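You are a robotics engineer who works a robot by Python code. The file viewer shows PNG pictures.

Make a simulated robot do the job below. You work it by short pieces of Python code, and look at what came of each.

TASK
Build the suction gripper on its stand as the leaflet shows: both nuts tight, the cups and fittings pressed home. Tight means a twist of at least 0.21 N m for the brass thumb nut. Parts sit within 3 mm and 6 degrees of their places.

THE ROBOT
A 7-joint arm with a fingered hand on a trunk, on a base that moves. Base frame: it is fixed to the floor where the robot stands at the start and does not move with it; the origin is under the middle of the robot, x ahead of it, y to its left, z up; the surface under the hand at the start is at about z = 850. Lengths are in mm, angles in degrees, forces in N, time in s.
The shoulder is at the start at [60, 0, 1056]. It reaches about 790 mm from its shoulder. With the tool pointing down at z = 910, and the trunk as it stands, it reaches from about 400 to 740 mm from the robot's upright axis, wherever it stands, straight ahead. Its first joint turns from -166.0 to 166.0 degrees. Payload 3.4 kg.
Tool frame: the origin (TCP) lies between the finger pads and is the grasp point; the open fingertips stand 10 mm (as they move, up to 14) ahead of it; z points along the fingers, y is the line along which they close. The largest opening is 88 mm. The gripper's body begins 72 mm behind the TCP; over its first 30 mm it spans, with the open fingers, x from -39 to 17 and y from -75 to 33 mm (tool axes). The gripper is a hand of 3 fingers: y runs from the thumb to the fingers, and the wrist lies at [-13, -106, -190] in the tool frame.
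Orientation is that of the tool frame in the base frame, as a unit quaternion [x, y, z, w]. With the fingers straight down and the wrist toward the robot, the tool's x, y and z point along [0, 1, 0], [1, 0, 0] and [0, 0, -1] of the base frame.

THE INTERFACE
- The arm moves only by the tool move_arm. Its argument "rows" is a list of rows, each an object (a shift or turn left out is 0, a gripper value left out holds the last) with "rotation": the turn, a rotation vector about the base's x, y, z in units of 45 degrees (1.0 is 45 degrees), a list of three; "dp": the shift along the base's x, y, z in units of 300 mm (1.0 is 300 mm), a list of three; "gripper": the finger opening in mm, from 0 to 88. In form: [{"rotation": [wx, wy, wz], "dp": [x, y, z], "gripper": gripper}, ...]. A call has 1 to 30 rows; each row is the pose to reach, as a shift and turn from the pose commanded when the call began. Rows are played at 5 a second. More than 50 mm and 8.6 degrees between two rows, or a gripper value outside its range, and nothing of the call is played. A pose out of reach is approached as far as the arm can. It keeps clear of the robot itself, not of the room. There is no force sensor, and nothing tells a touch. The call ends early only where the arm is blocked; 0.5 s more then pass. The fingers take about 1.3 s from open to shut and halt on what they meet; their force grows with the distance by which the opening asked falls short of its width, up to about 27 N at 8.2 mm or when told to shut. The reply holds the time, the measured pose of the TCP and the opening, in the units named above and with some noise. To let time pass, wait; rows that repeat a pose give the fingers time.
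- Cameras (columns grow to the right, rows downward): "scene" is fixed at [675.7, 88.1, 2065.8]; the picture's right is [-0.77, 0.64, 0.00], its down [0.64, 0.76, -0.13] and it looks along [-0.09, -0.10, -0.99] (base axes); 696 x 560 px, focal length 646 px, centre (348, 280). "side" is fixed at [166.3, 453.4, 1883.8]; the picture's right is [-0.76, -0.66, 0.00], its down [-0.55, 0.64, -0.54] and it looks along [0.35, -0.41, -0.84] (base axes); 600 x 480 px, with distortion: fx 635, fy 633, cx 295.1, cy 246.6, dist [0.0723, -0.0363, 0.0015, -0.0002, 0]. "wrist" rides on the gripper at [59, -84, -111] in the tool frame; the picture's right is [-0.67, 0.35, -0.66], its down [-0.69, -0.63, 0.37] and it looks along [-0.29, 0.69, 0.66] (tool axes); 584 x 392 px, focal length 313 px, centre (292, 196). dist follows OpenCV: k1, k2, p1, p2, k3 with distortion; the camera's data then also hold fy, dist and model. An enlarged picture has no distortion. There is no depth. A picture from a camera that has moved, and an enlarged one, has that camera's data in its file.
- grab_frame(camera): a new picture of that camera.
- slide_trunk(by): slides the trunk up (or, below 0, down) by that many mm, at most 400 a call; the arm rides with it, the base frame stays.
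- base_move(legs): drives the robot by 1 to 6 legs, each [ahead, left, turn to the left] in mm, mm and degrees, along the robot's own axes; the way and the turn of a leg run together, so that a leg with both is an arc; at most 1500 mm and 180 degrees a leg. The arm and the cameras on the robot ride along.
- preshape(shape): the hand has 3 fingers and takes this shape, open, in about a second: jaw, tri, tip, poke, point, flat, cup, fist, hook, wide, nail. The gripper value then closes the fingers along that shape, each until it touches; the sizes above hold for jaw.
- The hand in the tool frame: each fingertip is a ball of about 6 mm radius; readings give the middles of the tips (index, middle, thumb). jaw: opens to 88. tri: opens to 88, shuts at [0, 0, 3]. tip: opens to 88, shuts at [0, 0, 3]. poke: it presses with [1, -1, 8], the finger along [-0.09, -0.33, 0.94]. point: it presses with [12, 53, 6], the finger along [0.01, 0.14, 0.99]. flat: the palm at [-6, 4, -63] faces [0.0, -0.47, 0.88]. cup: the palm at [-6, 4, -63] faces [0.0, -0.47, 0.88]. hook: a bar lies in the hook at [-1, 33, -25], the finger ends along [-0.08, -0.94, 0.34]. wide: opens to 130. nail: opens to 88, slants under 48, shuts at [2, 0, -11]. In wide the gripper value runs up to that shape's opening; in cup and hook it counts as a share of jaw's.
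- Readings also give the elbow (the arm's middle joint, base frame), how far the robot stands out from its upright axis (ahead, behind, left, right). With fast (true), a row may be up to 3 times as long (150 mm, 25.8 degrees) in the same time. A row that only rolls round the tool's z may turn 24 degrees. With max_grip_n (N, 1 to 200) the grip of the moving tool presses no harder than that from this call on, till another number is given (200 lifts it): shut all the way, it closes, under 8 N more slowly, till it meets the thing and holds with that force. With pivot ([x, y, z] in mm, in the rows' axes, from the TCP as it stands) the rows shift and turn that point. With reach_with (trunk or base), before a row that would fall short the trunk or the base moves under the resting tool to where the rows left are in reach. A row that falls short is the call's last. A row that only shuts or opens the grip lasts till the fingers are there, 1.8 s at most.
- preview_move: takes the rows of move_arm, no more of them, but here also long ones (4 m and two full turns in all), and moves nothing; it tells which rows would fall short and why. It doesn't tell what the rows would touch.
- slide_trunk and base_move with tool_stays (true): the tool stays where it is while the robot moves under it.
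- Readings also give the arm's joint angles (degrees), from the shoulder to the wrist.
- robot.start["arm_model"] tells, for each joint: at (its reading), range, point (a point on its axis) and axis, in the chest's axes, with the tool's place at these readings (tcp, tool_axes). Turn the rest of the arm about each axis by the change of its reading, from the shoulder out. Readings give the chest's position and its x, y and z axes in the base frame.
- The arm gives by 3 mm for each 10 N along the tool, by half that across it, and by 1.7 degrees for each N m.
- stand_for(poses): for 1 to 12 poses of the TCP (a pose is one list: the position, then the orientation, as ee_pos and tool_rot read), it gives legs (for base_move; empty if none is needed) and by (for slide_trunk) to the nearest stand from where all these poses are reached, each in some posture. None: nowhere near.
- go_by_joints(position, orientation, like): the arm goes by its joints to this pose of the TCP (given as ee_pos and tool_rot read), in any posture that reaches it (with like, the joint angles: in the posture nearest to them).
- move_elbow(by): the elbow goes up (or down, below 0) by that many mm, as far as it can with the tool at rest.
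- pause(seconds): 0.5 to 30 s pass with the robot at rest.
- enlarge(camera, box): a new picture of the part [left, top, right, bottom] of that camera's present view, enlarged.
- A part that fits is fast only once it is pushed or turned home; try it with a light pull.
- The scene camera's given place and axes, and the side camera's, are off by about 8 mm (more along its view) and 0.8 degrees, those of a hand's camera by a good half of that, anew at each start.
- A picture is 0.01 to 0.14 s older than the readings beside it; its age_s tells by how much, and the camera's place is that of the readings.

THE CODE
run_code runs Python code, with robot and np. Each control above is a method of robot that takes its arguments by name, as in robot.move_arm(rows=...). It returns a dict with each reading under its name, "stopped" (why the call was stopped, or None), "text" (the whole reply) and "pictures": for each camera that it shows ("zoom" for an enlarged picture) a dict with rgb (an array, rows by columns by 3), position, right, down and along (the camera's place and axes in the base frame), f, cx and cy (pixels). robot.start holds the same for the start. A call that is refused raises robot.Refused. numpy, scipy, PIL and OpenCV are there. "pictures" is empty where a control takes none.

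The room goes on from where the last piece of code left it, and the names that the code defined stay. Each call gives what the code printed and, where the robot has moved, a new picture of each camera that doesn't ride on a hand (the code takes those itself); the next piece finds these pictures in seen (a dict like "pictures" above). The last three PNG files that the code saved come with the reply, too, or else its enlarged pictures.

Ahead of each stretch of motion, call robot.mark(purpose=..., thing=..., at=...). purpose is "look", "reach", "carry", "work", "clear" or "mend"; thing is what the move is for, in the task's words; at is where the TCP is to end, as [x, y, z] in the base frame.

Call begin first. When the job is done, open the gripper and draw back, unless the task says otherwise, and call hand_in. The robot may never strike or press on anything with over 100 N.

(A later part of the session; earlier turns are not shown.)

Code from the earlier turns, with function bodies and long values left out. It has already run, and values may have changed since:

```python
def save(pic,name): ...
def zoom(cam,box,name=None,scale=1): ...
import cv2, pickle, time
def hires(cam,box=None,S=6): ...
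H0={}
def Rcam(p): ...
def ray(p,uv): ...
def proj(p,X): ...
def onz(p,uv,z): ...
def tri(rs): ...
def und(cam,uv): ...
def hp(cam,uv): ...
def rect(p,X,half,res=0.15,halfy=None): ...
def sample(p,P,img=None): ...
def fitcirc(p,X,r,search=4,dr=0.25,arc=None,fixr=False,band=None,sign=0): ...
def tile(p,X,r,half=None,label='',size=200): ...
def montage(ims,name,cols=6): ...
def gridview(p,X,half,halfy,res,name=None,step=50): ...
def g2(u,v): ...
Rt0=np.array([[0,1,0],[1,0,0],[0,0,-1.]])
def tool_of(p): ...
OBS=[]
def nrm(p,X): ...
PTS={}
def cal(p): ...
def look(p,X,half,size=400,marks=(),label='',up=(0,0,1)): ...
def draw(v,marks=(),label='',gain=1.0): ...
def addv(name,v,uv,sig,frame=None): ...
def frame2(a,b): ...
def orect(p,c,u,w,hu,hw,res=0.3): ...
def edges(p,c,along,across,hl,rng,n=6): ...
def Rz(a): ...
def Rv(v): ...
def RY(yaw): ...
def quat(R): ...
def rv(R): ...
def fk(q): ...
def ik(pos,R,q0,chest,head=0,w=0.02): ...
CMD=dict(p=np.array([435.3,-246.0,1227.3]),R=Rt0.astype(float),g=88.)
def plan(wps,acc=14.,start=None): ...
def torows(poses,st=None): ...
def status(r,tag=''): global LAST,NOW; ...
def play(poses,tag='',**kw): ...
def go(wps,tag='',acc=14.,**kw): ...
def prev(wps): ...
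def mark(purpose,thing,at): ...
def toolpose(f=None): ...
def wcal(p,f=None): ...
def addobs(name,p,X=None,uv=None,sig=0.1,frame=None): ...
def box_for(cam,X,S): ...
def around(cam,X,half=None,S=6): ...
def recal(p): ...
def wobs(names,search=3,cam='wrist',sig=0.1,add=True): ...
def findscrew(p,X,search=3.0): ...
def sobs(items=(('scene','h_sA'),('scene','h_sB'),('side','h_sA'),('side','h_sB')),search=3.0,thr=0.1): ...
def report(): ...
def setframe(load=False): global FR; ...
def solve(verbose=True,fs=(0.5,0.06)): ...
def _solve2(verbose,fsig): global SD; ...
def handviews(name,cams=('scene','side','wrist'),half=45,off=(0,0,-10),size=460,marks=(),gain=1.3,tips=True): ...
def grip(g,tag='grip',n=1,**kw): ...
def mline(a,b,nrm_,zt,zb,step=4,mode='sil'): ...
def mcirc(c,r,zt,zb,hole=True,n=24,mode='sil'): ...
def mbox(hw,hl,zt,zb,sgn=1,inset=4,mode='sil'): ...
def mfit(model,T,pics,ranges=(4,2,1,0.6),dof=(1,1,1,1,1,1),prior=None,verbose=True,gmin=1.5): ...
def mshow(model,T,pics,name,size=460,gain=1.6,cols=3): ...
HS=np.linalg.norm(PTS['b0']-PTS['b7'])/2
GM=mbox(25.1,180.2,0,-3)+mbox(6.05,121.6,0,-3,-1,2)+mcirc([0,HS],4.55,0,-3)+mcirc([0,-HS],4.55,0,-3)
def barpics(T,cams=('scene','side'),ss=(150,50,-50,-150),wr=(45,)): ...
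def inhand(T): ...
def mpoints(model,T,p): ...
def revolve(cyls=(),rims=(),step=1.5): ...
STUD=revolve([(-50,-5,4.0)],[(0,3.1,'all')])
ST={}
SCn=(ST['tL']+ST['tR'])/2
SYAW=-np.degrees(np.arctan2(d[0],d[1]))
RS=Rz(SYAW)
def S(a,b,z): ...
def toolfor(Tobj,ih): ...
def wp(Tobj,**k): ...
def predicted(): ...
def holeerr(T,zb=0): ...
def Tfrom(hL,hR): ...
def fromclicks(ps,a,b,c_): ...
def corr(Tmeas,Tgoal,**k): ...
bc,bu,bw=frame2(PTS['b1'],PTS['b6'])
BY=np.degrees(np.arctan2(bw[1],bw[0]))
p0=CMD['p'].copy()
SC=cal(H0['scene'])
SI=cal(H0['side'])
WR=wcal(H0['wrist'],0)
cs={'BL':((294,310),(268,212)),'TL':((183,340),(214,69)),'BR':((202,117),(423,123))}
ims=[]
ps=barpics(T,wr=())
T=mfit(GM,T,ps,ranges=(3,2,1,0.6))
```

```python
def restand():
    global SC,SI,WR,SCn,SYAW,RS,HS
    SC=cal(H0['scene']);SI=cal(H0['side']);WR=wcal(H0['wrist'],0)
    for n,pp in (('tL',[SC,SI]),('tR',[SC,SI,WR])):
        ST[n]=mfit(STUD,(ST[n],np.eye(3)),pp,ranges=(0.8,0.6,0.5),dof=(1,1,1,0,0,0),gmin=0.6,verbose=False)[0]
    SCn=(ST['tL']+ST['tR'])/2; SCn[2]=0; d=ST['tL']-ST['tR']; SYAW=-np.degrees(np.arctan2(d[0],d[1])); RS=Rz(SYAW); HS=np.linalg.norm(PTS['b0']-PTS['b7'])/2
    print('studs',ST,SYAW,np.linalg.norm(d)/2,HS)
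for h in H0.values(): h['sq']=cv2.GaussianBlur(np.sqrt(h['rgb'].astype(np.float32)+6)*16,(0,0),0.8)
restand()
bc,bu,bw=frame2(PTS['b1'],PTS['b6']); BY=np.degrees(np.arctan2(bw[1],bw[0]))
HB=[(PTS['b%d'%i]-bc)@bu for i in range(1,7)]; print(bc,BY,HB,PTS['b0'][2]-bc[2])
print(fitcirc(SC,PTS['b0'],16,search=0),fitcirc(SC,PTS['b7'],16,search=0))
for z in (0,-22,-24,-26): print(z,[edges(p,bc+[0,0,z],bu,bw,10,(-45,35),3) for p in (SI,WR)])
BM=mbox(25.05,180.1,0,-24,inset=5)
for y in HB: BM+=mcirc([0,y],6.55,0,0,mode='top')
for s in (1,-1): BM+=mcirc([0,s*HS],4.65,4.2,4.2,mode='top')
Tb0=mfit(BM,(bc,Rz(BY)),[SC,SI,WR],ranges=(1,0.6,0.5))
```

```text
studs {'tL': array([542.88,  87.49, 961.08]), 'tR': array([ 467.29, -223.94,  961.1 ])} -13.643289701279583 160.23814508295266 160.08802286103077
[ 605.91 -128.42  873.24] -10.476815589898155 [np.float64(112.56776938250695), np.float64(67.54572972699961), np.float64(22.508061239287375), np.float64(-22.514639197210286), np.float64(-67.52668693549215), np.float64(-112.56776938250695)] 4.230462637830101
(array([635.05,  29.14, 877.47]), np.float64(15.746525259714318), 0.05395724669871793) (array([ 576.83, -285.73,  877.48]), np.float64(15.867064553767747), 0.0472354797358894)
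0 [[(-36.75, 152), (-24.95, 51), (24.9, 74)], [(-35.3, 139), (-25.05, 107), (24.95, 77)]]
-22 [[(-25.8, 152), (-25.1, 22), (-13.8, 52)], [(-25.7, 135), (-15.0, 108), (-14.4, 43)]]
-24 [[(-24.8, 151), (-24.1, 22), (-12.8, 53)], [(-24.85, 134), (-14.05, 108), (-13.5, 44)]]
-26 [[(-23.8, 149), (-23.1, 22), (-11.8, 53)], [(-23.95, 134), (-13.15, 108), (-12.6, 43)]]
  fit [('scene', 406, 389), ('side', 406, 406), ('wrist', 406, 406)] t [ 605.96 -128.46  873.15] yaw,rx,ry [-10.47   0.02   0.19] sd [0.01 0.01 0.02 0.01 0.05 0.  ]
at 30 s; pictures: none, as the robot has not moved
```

```python
Rb=RY(BY); tg=Tb0[0]-Rb@np.array([-1,-0.3,0]); tg[2]=863
mark('reach','blue bar',tg)
r=robot.preshape(shape='jaw'); CMD['g']=88.; status(r,'jaw')
go([dict(p=tg+[-3,0,45],R=Rb,g=66,v=30,r=30),dict(p=tg,v=18)],'down'); setframe()
ims=sobs()+wobs(['b1','b2','b3']); solve(False); print(toolpose()[0]-CMD['p'])
hv=handviews('a.png',half=55,off=(0,0,-6))
```

```text
jaw t 31.2 stop None | tool [ 562.39 -106.18  963.34] ee-tool [-0.69 -0.92 -1.34] tool-cmd [ 0.39 -1.18  1.34] [-0.07  0.12  0.08] | w 79.9 [[5.0, 48.9, 2.4], [-10.0, 47.3, 4.0], [1.3, -48.6, 1.5]] | q [28.8, 15.9, 19.1, 70.9, -4.9, 57.1, -0.6] chest [-1.1, 0.8, 855.4]
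down t 33.6 stop None | tool [ 606.8  -130.13  862.34] ee-tool [-0.1   0.63  0.96] tool-cmd [ 0.36 -2.59 -0.66] [-0.13  0.1   0.17] | w 66.8 [[4.4, 39.0, 3.3], [-8.5, 38.7, 2.8], [-0.3, -40.2, 2.9]] | q [29.6, 27.3, 20.1, 74.0, -9.6, 43.3, 0.4] chest [-0.1, 0.1, 854.5]
    ["joints allow a turn about the tool's z of: [80.0, -60.0]"]
[-0.3   0.28 -0.52]
at 34 s; pictures: scene, side, a.png
```

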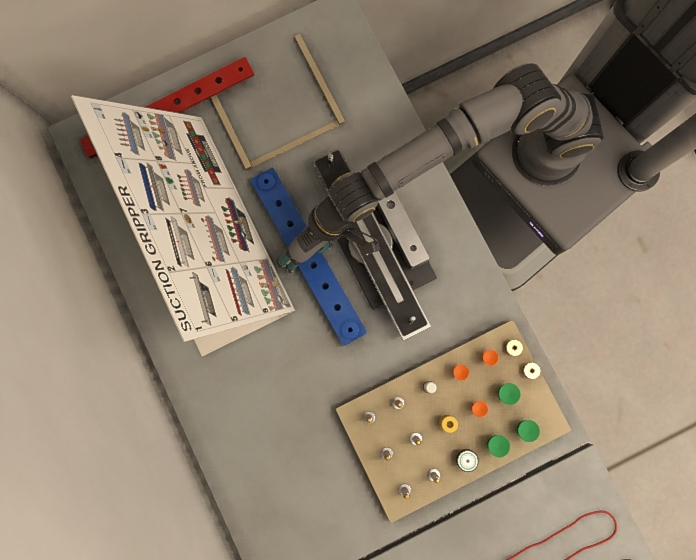

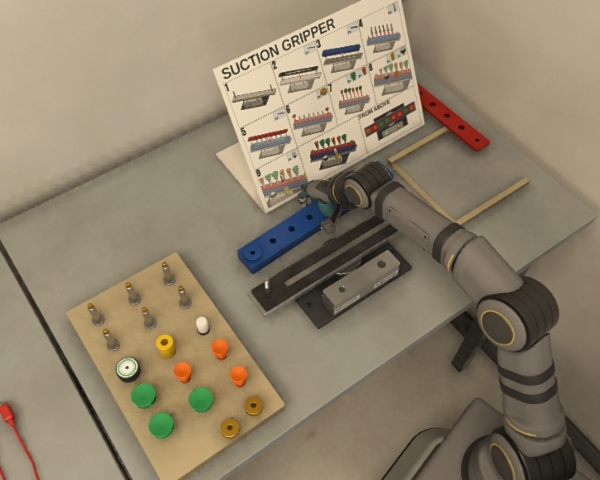

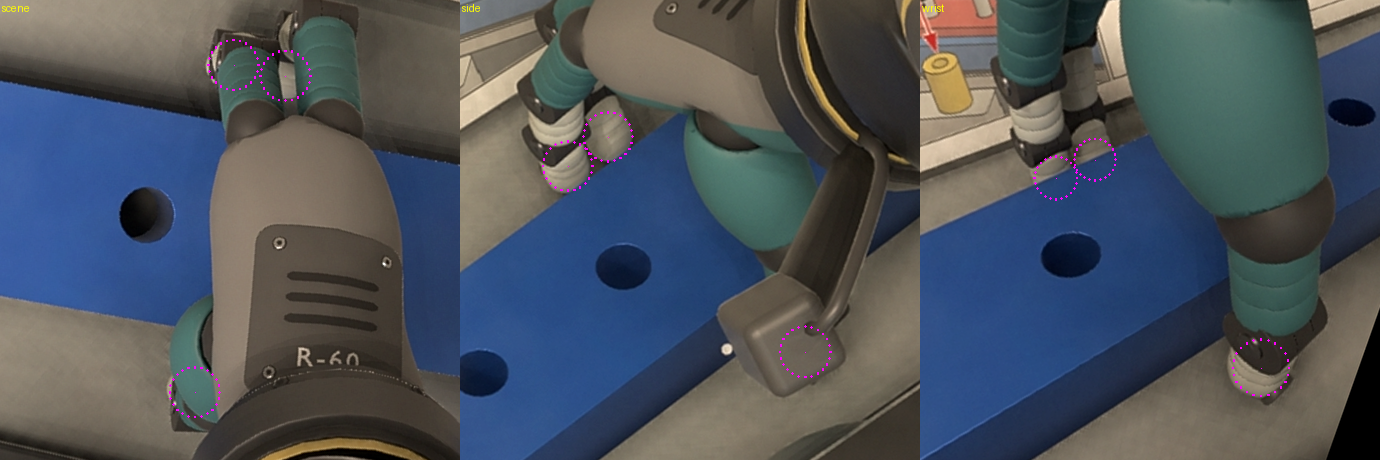

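```python
grip(0,max_grip_n=200); setframe(True); sobs(items=(('scene','h_sA'),('scene','h_sB'),('side','h_sA'))); solve(False)
IH=inhand(Tb0)
mark('carry','blue bar',S(0,0,918))
go([dict(p=CMD['p']+[0,0,35],v=14)],'lift',acc=6); setframe(True)
sobs(items=(('scene','h_sA'),('scene','h_sB'),('side','h_sA'))); solve(False); print(toolpose()[0]-CMD['p'])
T=predicted(); ps=barpics(T,wr=())
T=mfit(BM,T,ps,ranges=(6,4,3,2,1,0.6)); mshow(BM,T,[ps[i] for i in (0,3,4)],'a.png')
print(inhand(T)[0], rv(inhand(T)[1]@Rt0))
```

```text
grip t 35.5 stop None | tool [ 607.11 -130.13  862.25] ee-tool [-0.11  0.63  0.95] tool-cmd [ 0.67 -2.59 -0.75] [-0.13  0.09  0.17] | w 38.7 [[4.5, 28.0, 3.4], [-9.4, 27.7, 2.9], [-0.2, -28.4, 3.7]] | q [29.6, 27.4, 20.1, 74.0, -9.6, 43.3, 0.4] chest [0.1, 0.1, 854.5]
    ["joints allow a turn about the tool's z of: [80.0, -60.0]"]
  out h_sA side 15 [ 0.75 -0.32]
lift t 37.3 stop None | tool [ 606.26 -127.7   898.1 ] ee-tool [ 0.94 -0.9  -1.8 ] tool-cmd [-0.18 -0.17  0.1 ] [-0.02  0.18  0.1 ] | w 36.7 [[4.9, 27.4, 3.4], [-9.1, 27.9, 3.8], [0.6, -28.6, 3.0]] | q [28.9, 27.1, 20.2, 67.9, -9.1, 49.6, 0.1] chest [0.8, -0.4, 855.0]
    ["joints allow a turn about the tool's z of: [70.0, -50.0]"]
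  out h_sA side 15 [ 0.75 -0.32]
[ 0.47  1.23 -1.38]
  fit [('scene', 151, 151), ('scene', 159, 149), ('scene', 157, 148), ('scene', 150, 150), ('side', 158, 155), ('side', 184, 174), ('side', 108, 93), ('side', 28, 18)] t [ 606.08 -128.13  906.51] yaw,rx,ry [-10.55   3.25   0.17] sd [0.01 0.01 0.03 0.01 0.07 0.  ]
[-1.95 -0.51 -9.89] [-0.    3.33  0.17]
at 37 s; pictures: scene, side, a.png
```

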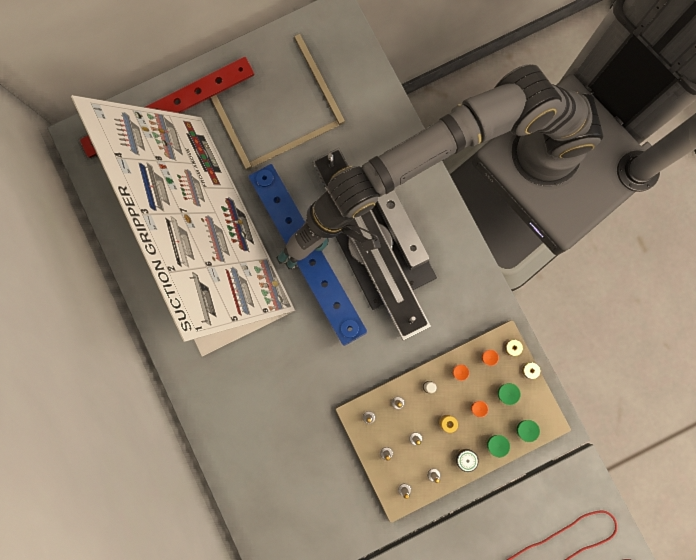

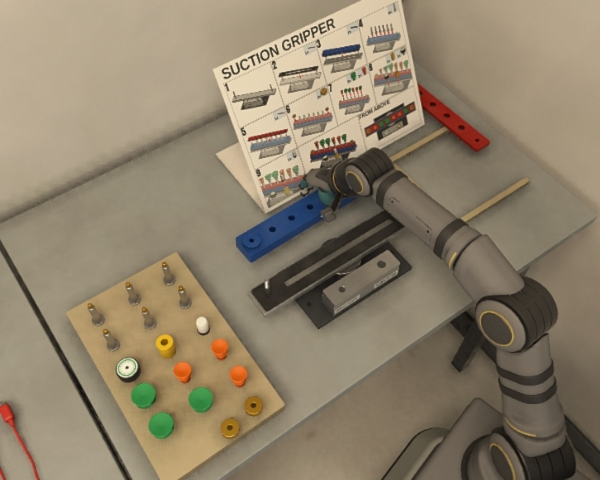

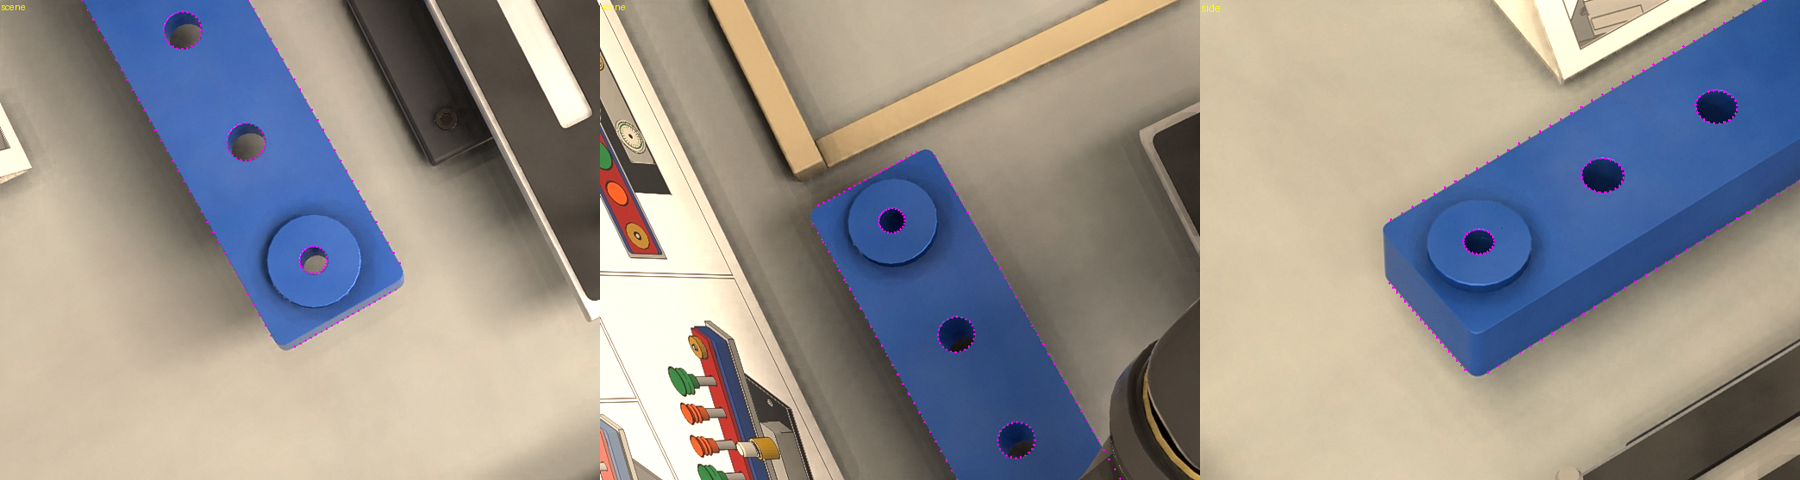

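```python
OBS[:]=[o for o in OBS if not(o['name']=='h_sA' and o['cam']=='side' and o['frame']==15)]
IH=inhand(T)
wps=[corr(T,(S(95,-30,975),Rz(-11.3)@Rv([1.5,0,0])),v=26,r=35),corr(T,(S(45,-10,1008),Rz(-12.8)),v=26,r=30),corr(T,(S(0,0,999),RS),v=20)]
prev(wps); go(wps,'over',acc=6); setframe(True)
SS=(('scene','h_sA'),('scene','h_sB'))
def meas(model,show=(0,3,4),rg=(5,3,2,1,0.6),zb=-24,T0=None,wr=()):
    global T,ps
    sobs(items=SS); solve(False); print('tool-cmd',toolpose()[0]-CMD['p'])
    T=T0 or predicted(); ps=barpics(T,wr=wr)
    T=mfit(model,T,ps,ranges=rg); mshow(model,T,[ps[i] for i in show],'a.png')
    holeerr(T,zb); print('in hand',inhand(T)[0], rv(inhand(T)[1]@Rt0))
meas(BM)
```

```text
9 rows; every row is in reach
over t 40.3 stop None | tool [505.42 -68.03 990.86] ee-tool [-0.02 -0.87 -0.46] tool-cmd [0.04 0.09 0.39] [ 0.05 -0.05  0.11] | w 36.6 [[4.9, 27.4, 3.4], [-9.1, 27.9, 3.8], [0.6, -28.6, 3.0]] | q [26.5, 0.9, 19.0, 83.6, -7.5, 58.9, 6.6] chest [0.4, -0.2, 855.0]
    ["joints allow a turn about the tool's z of: [90.0, -90.0]"]
tool-cmd [-0.94  0.88 -0.09]
  fit [('scene', 137, 128), ('scene', 145, 135), ('scene', 144, 138), ('scene', 140, 139), ('side', 151, 151), ('side', 147, 143), ('side', 82, 65), ('side', 49, 38)] t [503.31 -68.45 998.99] yaw,rx,ry [-13.83   0.26  -0.64] sd [0.01 0.01 0.02 0.01 0.04 0.  ]
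tL hole-stud (across, along, z) [-0.87 -0.68 14.64]
tR hole-stud (across, along, z) [-1.94 -0.38 13.16]
in hand [-1.92 -0.78 -8.53] [-0.4   3.48  0.36]
at 40 s; pictures: scene, side, a.png
```

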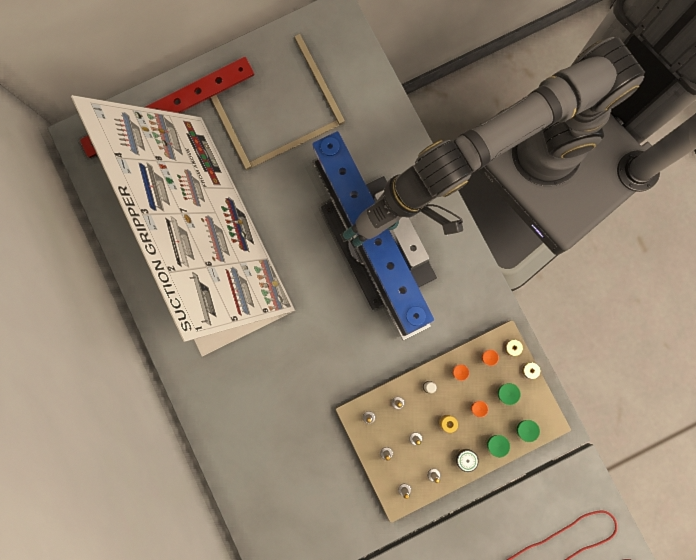

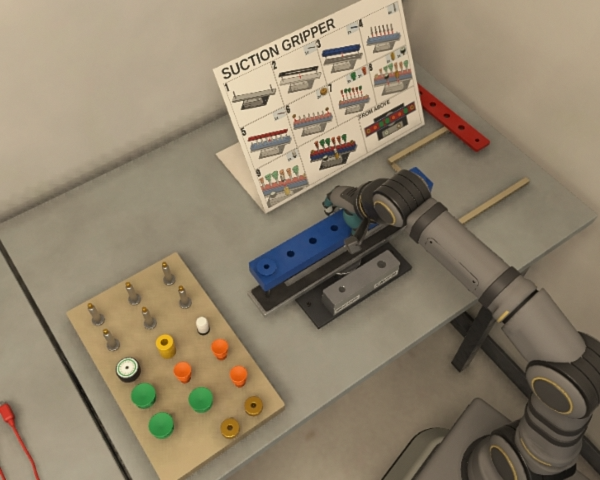

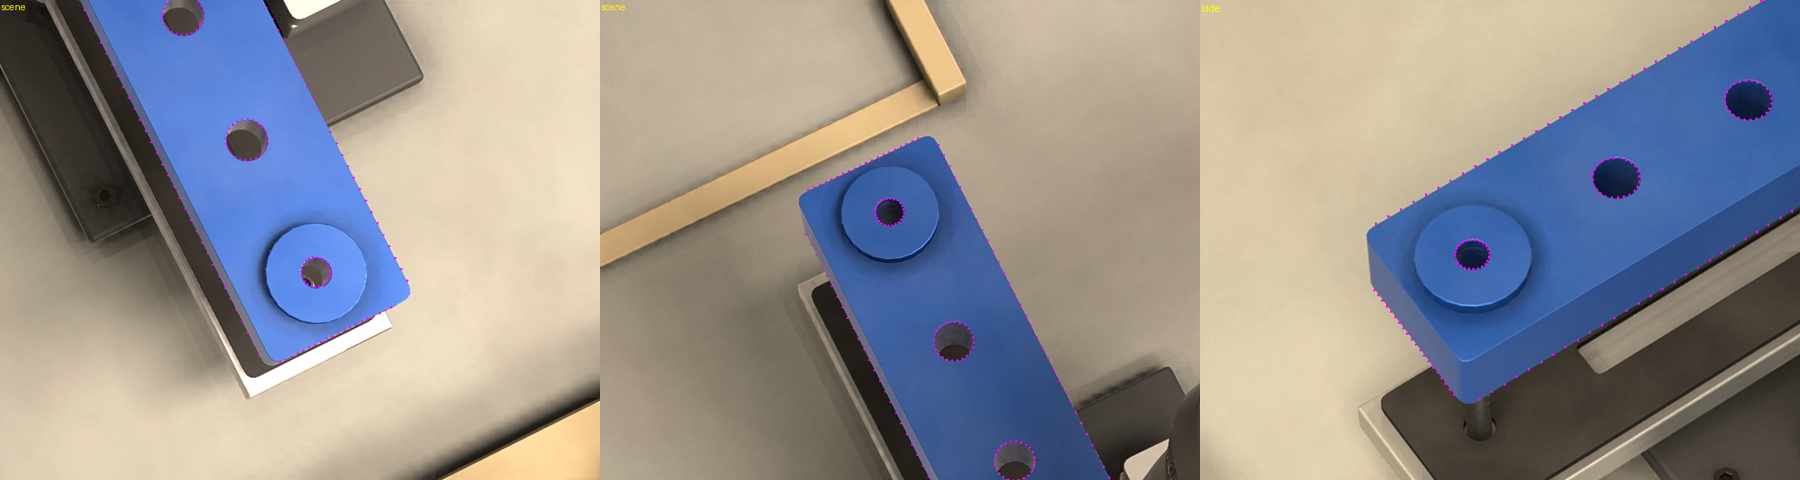

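```python
IH=inhand(T)
go([corr(T,(S(0,0,989),RS),v=5,r=1),corr(T,(S(0,0,978),RS),v=3)],'enter',acc=3); setframe(True)
meas(BM,rg=(4,3,2,1,0.6))
```

```text
enter t 42.1 stop None | tool [506.73 -68.67 969.31] ee-tool [ 0.37 -0.03 -0.51] tool-cmd [-0.33 -0.76 -0.14] [ 0.08  0.   -0.09] | w 36.4 [[4.9, 27.4, 3.4], [-9.1, 27.9, 3.8], [0.6, -28.6, 3.0]] | q [26.3, 1.0, 18.9, 87.0, -8.0, 56.1, 7.2] chest [0.4, -0.2, 855.0]
    ["joints allow a turn about the tool's z of: [90.0, -90.0]"]
tool-cmd [-0.95  0.98  0.04]
  fit [('scene', 143, 140), ('scene', 150, 144), ('scene', 150, 143), ('scene', 145, 145), ('side', 151, 151), ('side', 148, 145), ('side', 85, 67), ('side', 57, 46)] t [505.15 -67.75 978.65] yaw,rx,ry [-13.48  -0.    -0.  ] sd [0.01 0.01 0.02 0.01 0.03 0.  ]
tL hole-stud (across, along, z) [-0.51  0.33 -6.44]
tR hole-stud (across, along, z) [ 0.41  0.63 -6.45]
in hand [-1.57 -0.82 -9.08] [-0.46  3.46  0.  ]
at 42 s; pictures: scene, side, a.png
```

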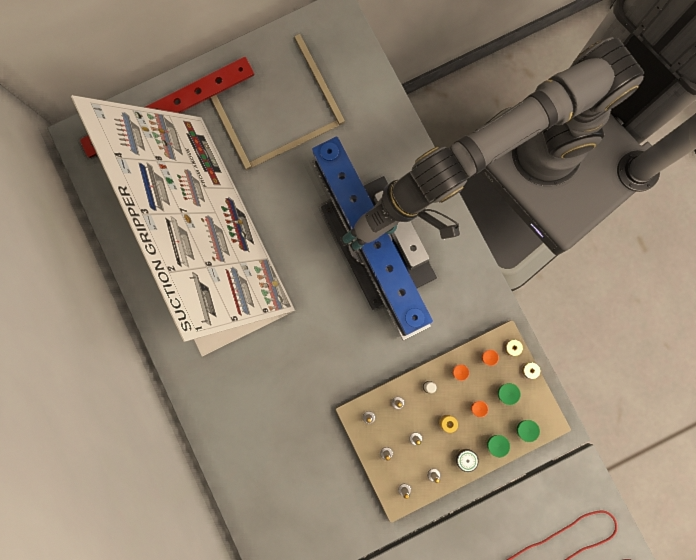

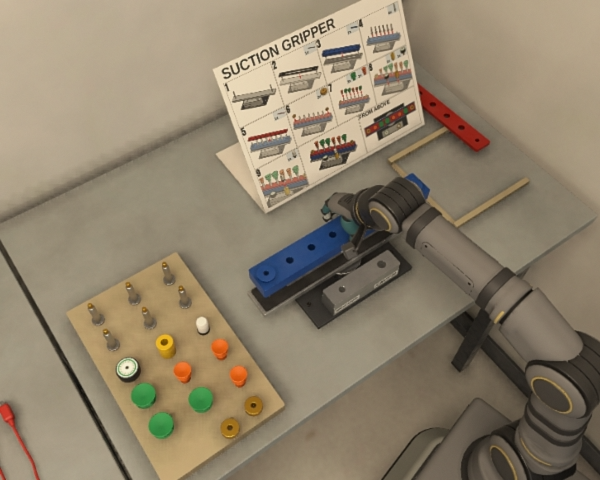

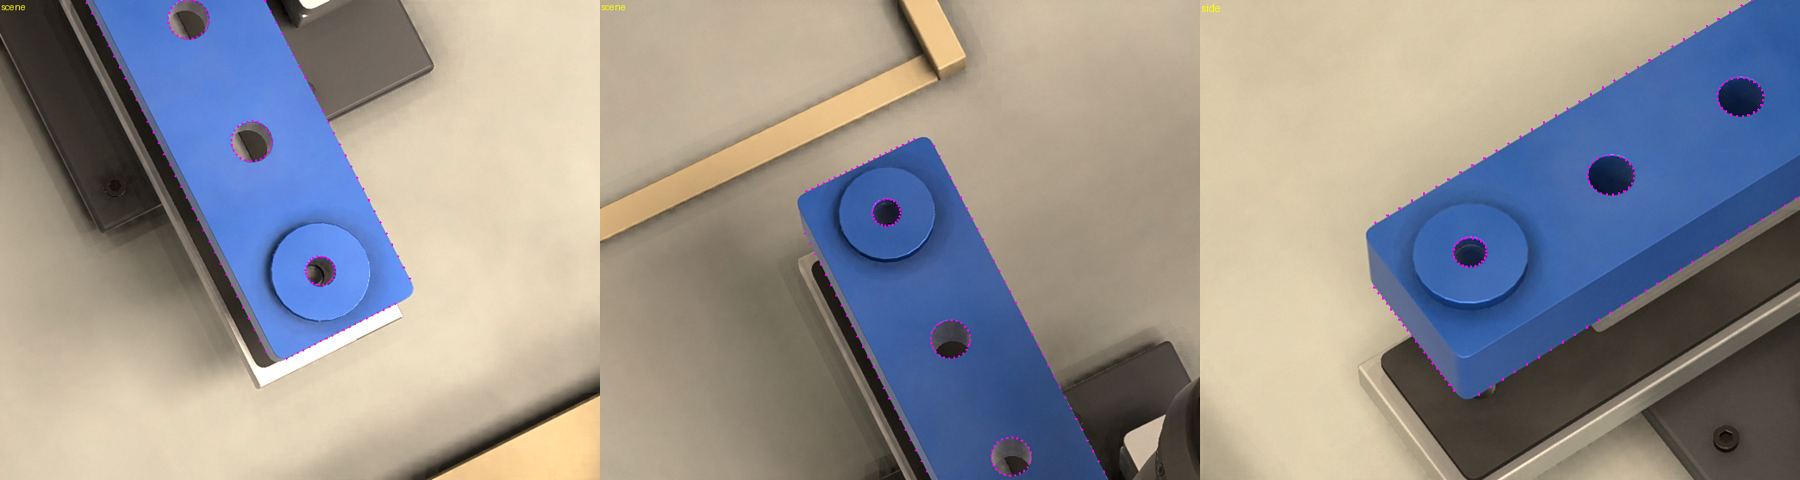

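```python
IH=inhand(T)
go([corr(T,(S(0,0,936),RS),v=10,r=1),corr(T,(S(0,0,927),RS),v=4)],'seat',acc=4); setframe(True)
meas(BM,rg=(4,3,2,1,0.6))
```

```text
seat t 44.2 stop None | tool [505.6  -68.86 920.97] ee-tool [ 0.5   0.26 -0.47] tool-cmd [-1.39 -0.46  3.17] [0.01 0.04 0.03] | w 36.4 [[4.9, 27.4, 3.4], [-9.4, 26.9, 3.6], [0.6, -28.6, 3.0]] | q [26.1, 0.2, 18.4, 97.0, -8.6, 46.8, 8.5] chest [0.3, -0.2, 855.1]
    ["joints allow a turn about the tool's z of: [100.0, -110.0]"]
tool-cmd [-1.58  0.37  0.34]
  fit [('scene', 147, 142), ('scene', 151, 146), ('scene', 151, 146), ('scene', 145, 142), ('side', 149, 117), ('side', 157, 117), ('side', 112, 83), ('side', 71, 55)] t [504.79 -68.53 928.52] yaw,rx,ry [-13.64   0.04   0.19] sd [0.01 0.01 0.02 0.01 0.03 0.  ]
tL hole-stud (across, along, z) [ -0.31  -0.49 -56.45]
tR hole-stud (across, along, z) [ -0.28  -0.19 -56.71]
in hand [ -1.27  -0.57 -10.31] [-0.27  3.55  0.15]
at 44 s; pictures: scene, side, a.png
```

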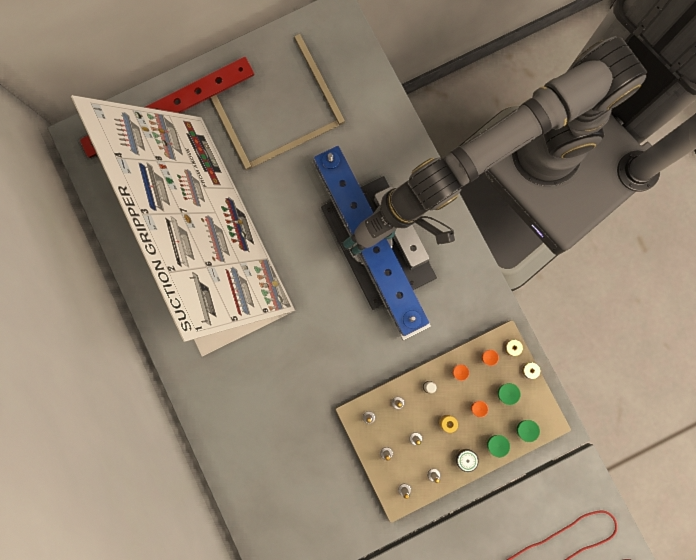

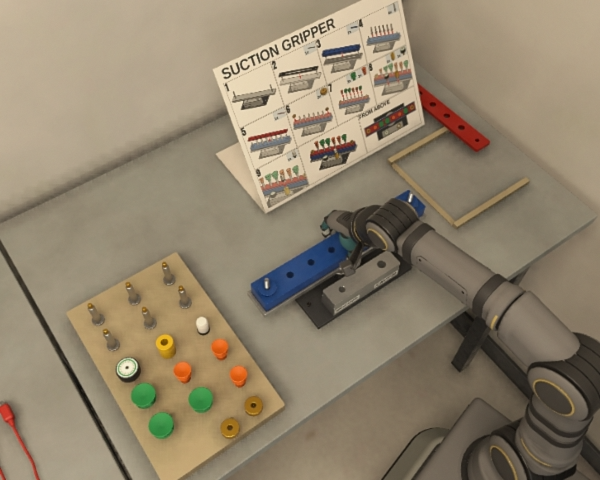

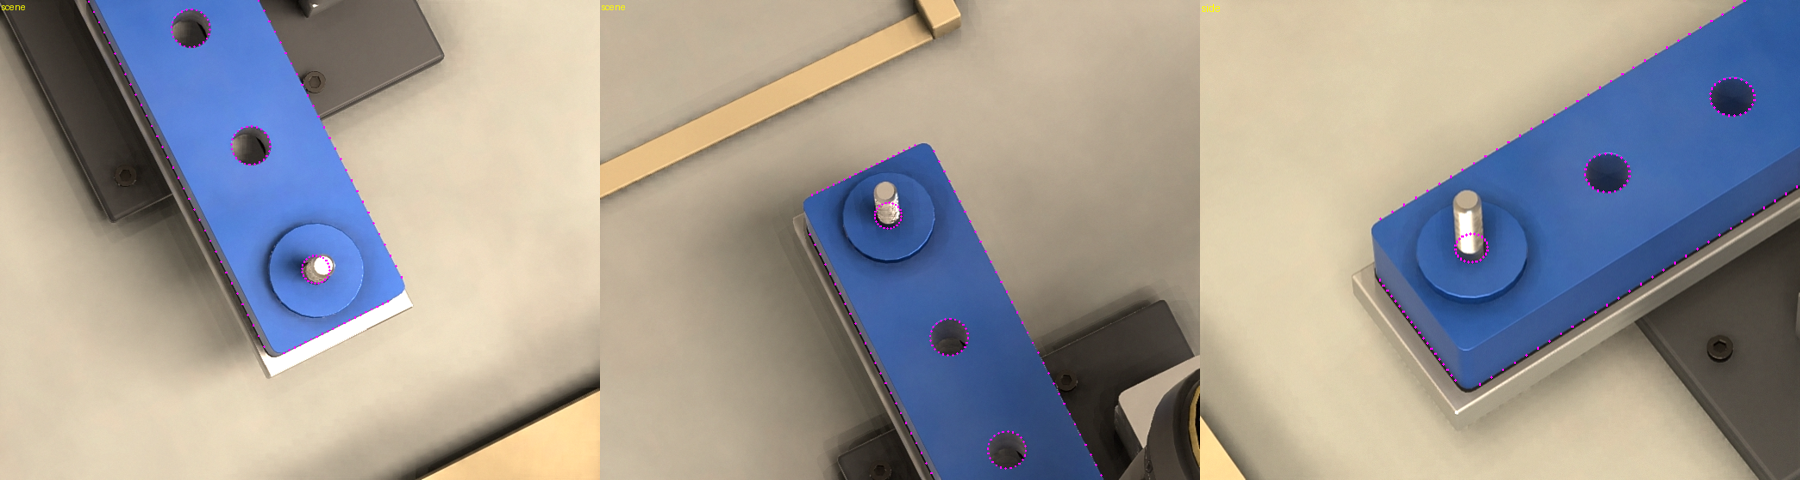

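```python
TBL=T
restand()
def prof(p,X,zs,rs,half=30,size=460,label=''):
    zc=(min(zs)+max(zs))/2; v=look(p,[X[0],X[1],zc],half,size)
    return draw(v,[('circ',[X[0],X[1],z],r) for z,r in zip(zs,rs)],label,1.3),v
def rimz(p,X,r,uv,which='near'):
    """z of a level circle of radius r about X whose nearest point lies on the ray uv"""
    o,d=ray(p,uv); a=(p['position']-X)[:2]; a/=np.linalg.norm(a); s=1 if which=='near' else -1
    k=(s*r-(o-X)[:2]@a)/(d[:2]@a); return (o+k*d)[2]
ims=[];VV={}
for n,zc,h in [('s4',905,38),('s3',905,38),('O2',890,30),('G1',890,30),('yel',890,30),('gau',885,30),('n1',880,30)]:
    v=look(SI,[PTS[n][0],PTS[n][1],zc],h,450); VV[n]=v
    ims.append(draw(v,[('x',[PTS[n][0],PTS[n][1],z],str(z)) for z in range(870,941,10)],n,1.3)); print(n,PTS[n])
Xs,e=tri([ray(SC,hp('scene',(430.3,387))),ray(SI,hp('side',(203,322)))]); print(Xs,e)
v=look(SI,[Xs[0],Xs[1],885],30,450); VV['sil']=v; ims.append(draw(v,[('x',[Xs[0],Xs[1],z],str(z)) for z in range(870,921,10)],'sil',1.3))
montage(ims,'a.png',4)
for k,(a,b) in {'trayFR':((336.5,407.5),(178,252.5)),'trayNR':((514,321),(285,404))}.items():
    print(k,tri([ray(SC,hp('scene',a)),ray(SI,hp('side',b))]))
```

```text
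studs {'tL': array([543.01,  87.51, 961.27]), 'tR': array([ 467.32, -223.85,  961.35])} -13.663123058145699 160.21209996175523 160.05892951289832
s4 [653.29 184.39 934.71]
s3 [742.88 306.59 934.71]
O2 [535.26 212.85 910.9 ]
G1 [495.43 294.61 910.83]
yel [609.14 266.99 911.97]
gau [625.7  335.04 902.21]
n1 [431.04 243.42 890.26]
[592.17 197.29 901.72] [0.5234926188655964, 0.5234926188656617]
trayFR (array([743.28, 119.35, 872.98]), [0.5300197494248131, 0.5300197494248674])
trayNR (array([397.24, 207.08, 879.94]), [0.9770766222834484, 0.9770766222834484])
at 44 s; pictures: a.png
```

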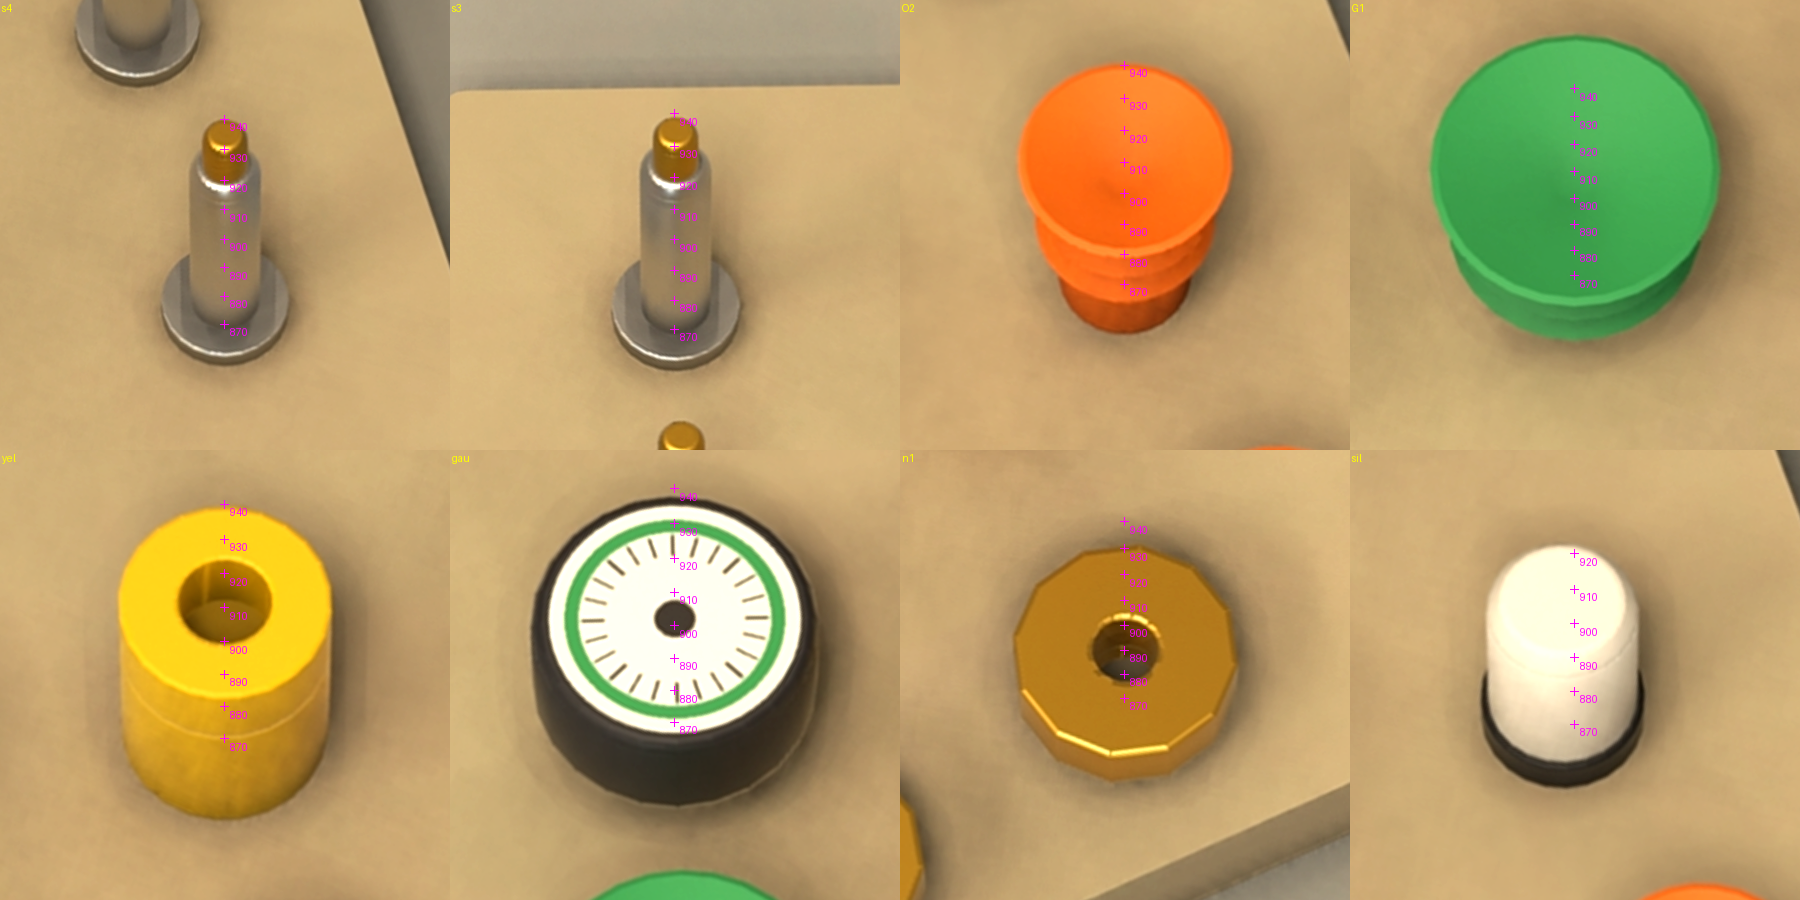

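```python
STEM=revolve([(16,47,6.0),(54,59,3.9)],[(0,10.9,'near'),(4,10.9,(80,130)),(4,10.9,(230,280)),(61.5,2.7,'all')])
STP={};ims=[]
for i in range(1,7):
    n='s%d'%i; Ts=mfit(STEM,(np.r_[PTS[n][:2],874],np.eye(3)),[SC,SI],ranges=(1,0.6,0.5),dof=(1,1,1,0,0,0),gmin=0.6); STP[n]=Ts[0]
    if i in (3,4):
        for p in (SC,SI):
            v=look(p,Ts[0]+[0,0,30],28,450); P,_=mpoints(STEM,Ts,p); ims.append(draw(v,[('pts',Ts[0]+P)],n,1.3))
montage(ims,'a.png',4)
pa=cal(dict(zoom('scene',[380,0,696,320],'b.png',1.6),cam='scene')); pb=cal(dict(zoom('side',[340,240,600,480],'c.png',1.8),cam='side'))
```

```text
fit [('scene', 111, 81), ('side', 108, 95)] t [710.21 170.36 873.35] yaw,rx,ry [-0.  0.  0.] sd [0.02 0.02 0.08]
  fit [('scene', 107, 80), ('side', 103, 91)] t [726.74 238.34 873.41] yaw,rx,ry [-0.  0.  0.] sd [0.02 0.02 0.07]
  fit [('scene', 108, 84), ('side', 106, 91)] t [743.23 306.39 873.56] yaw,rx,ry [-0.  0.  0.] sd [0.02 0.02 0.07]
  fit [('scene', 111, 83), ('side', 109, 95)] t [653.85 184.1  873.54] yaw,rx,ry [-0.  0.  0.] sd [0.02 0.02 0.07]
  fit [('scene', 104, 75), ('side', 105, 91)] t [670.36 252.07 873.57] yaw,rx,ry [-0.  0.  0.] sd [0.02 0.02 0.07]
  fit [('scene', 108, 88), ('side', 107, 96)] t [686.9  320.1  873.58] yaw,rx,ry [-0.  0.  0.] sd [0.02 0.02 0.07]
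at 44 s; pictures: a.png, b.png, c.png
```

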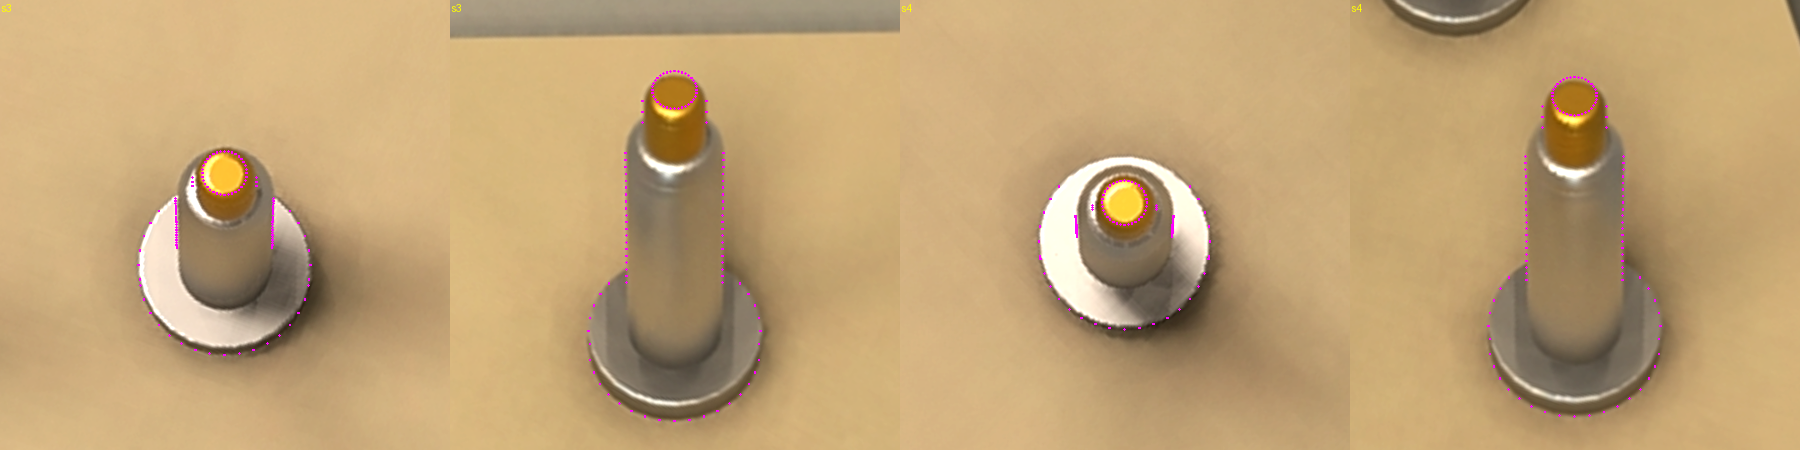

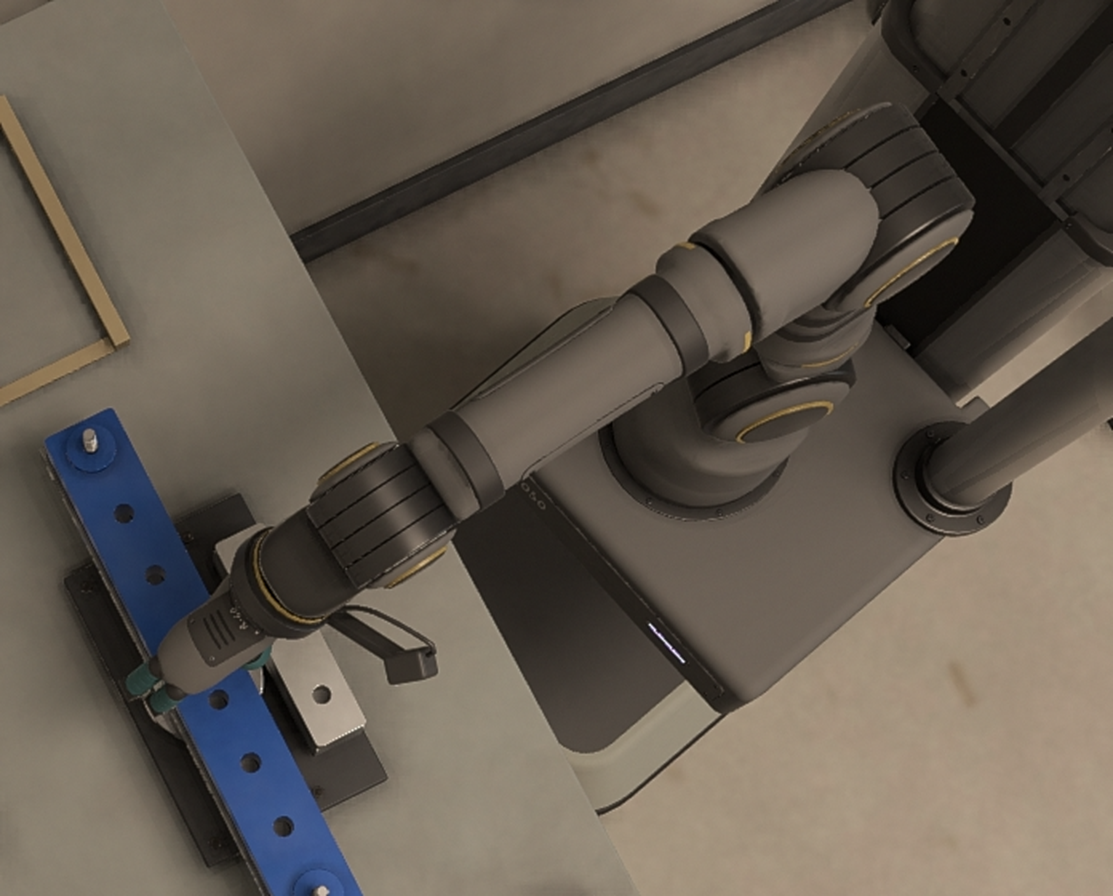

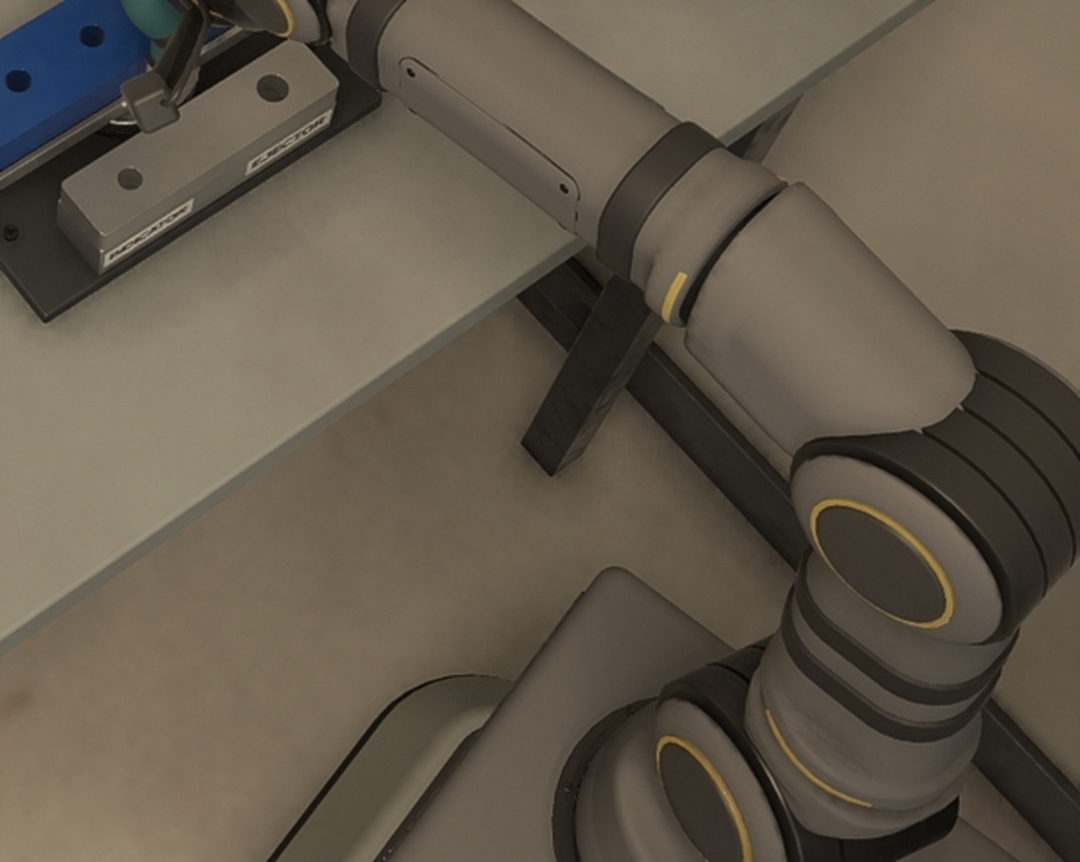

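```python
A=lambda u,v:(u/1.6,v/1.6); B=lambda u,v:(u/1.8,v/1.8)
print('table edge',[onz(pa,A(*q),849.3) for q in [(170,20),(300,255),(620,865)]])
print('leg foot',[onz(pb,B(*q),0) for q in [(521,443),(551,476)]])
print('skirting floor',[onz(pa,A(*q),0) for q in [(312,263),(850,3)]],[onz(pb,B(*q),0) for q in [(518,298),(795,568)]])
print('box corner',tri([ray(pa,A(527,468)),ray(pb,B(612,570))]))
for z in (700,650,600): print('box',z,[onz(pa,A(*q),z) for q in [(527,468),(742,702)]])
for z in (100,200): print('chassis',z,[onz(pa,A(*q),z) for q in [(600,811),(720,717),(600,298),(460,400)]],[onz(pb,B(*q),z) for q in [(420,685),(300,825),(480,675)]])
print('wall at table',[onz(SC,hp('scene',q),849.3) for q in [(314,0),(170,70),(60,125)]])
RM=mbox(20,180.1,0,-10,inset=5)
for y in HB: RM+=mcirc([0,y],7.1,0,0,mode='top')
for s in (1,-1): RM+=mcirc([0,s*HS],4.65,0,0,mode='top')
ru=PTS['r0']-PTS['r3']; ru/=np.linalg.norm(ru); rc=PTS['r0']-ru*HS; Tr=Tfrom(rc+ru*HS,rc-ru*HS); print(Tr)
for z in (0,-8,-10,-12): print(z,[edges(p,Tr[0]+Tr[1]@[0,135,z],Tr[1][:,1],Tr[1][:,0],8,(-40,40),4) for p in (SC,SI)])
print(edges(SC,Tr[0]+Tr[1]@[12,0,0],Tr[1][:,0],Tr[1][:,1],3,(-200,-170),3),edges(SC,Tr[0]+Tr[1]@[12,0,0],Tr[1][:,0],Tr[1][:,1],3,(170,200),3))
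gridview(SC,[600,-480,860],250,200,0.45,'a.png')
```

```text
table edge [array([ 208.2 , -452.57,  849.3 ]), array([ 252.19, -259.64,  849.3 ]), array([367.75, 201.06, 849.3 ])]
leg foot [array([ 295.27, -457.08,    0.  ]), array([ 258.65, -448.69,    0.  ])]
skirting floor [array([ -42.39, -487.71,    0.  ]), array([-750.17, -316.82,    0.  ])] [array([ 375.51, -572.94,    0.  ]), array([  56.97, -515.99,    0.  ])]
box corner (array([179.12, -65.95, 726.4 ]), [13.843003021217934, 13.843003021217937])
box 700 [array([180.4 , -58.92, 700.  ]), array([178.17, 182.32, 700.  ])]
box 650 [array([162.55, -64.34, 650.  ]), array([160.24, 185.8 , 650.  ])]
box 600 [array([144.7 , -69.76, 600.  ]), array([142.3 , 189.28, 600.  ])]
chassis 100 [array([160.78, 213.85, 100.  ]), array([ -7.64, 220.96, 100.  ]), array([-227.33, -218.7 ,  100.  ]), array([ -29.03, -230.92,  100.  ])] [array([ 235.51, -187.55,  100.  ]), array([242.68, -40.15, 100.  ]), array([ 204.63, -225.04,  100.  ])]
chassis 200 [array([186.53, 207.41, 200.  ]), array([ 26.73, 214.16, 200.  ]), array([-181.73, -203.01,  200.  ]), array([   6.43, -214.61,  200.  ])] [array([ 231.55, -151.48,  200.  ]), array([238.32, -12.33, 200.  ]), array([ 202.41, -186.88,  200.  ])]
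wall at table [array([ 266.67, -522.65,  849.3 ]), array([ 577.31, -593.91,  849.3 ]), array([ 811.88, -644.79,  849.3 ])]
(array([ 629.17, -529.87,  865.43]), array([[ 0.23, -0.97,  0.05],
       [ 0.97,  0.23, -0.01],
       [-0.  ,  0.05,  1.  ]]))
0 [[(-20.05, 79), (19.55, 48), (20.05, 91), (23.7, 59)], [(-19.9, 56), (20.05, 40), (26.6, 39), (34.95, 9)]]
-8 [[(-24.3, 78), (15.6, 48), (16.1, 92), (19.75, 59)], [(-26.9, 56), (13.35, 40), (19.95, 38), (28.35, 9)]]
-10 [[(-25.35, 78), (14.6, 48), (15.1, 92), (18.75, 59)], [(-28.7, 55), (11.65, 40), (18.25, 38), (26.7, 9)]]
-12 [[(-26.45, 78), (13.6, 48), (14.1, 92), (17.75, 59)], [(-30.45, 55), (10.0, 40), (16.6, 38), (25.05, 9)]]
[(-187.35, 26), (-183.4, 32), (-180.3, 73)] [(179.9, 103), (182.5, 15), (187.05, 13)]
at 44 s; pictures: a.png
```

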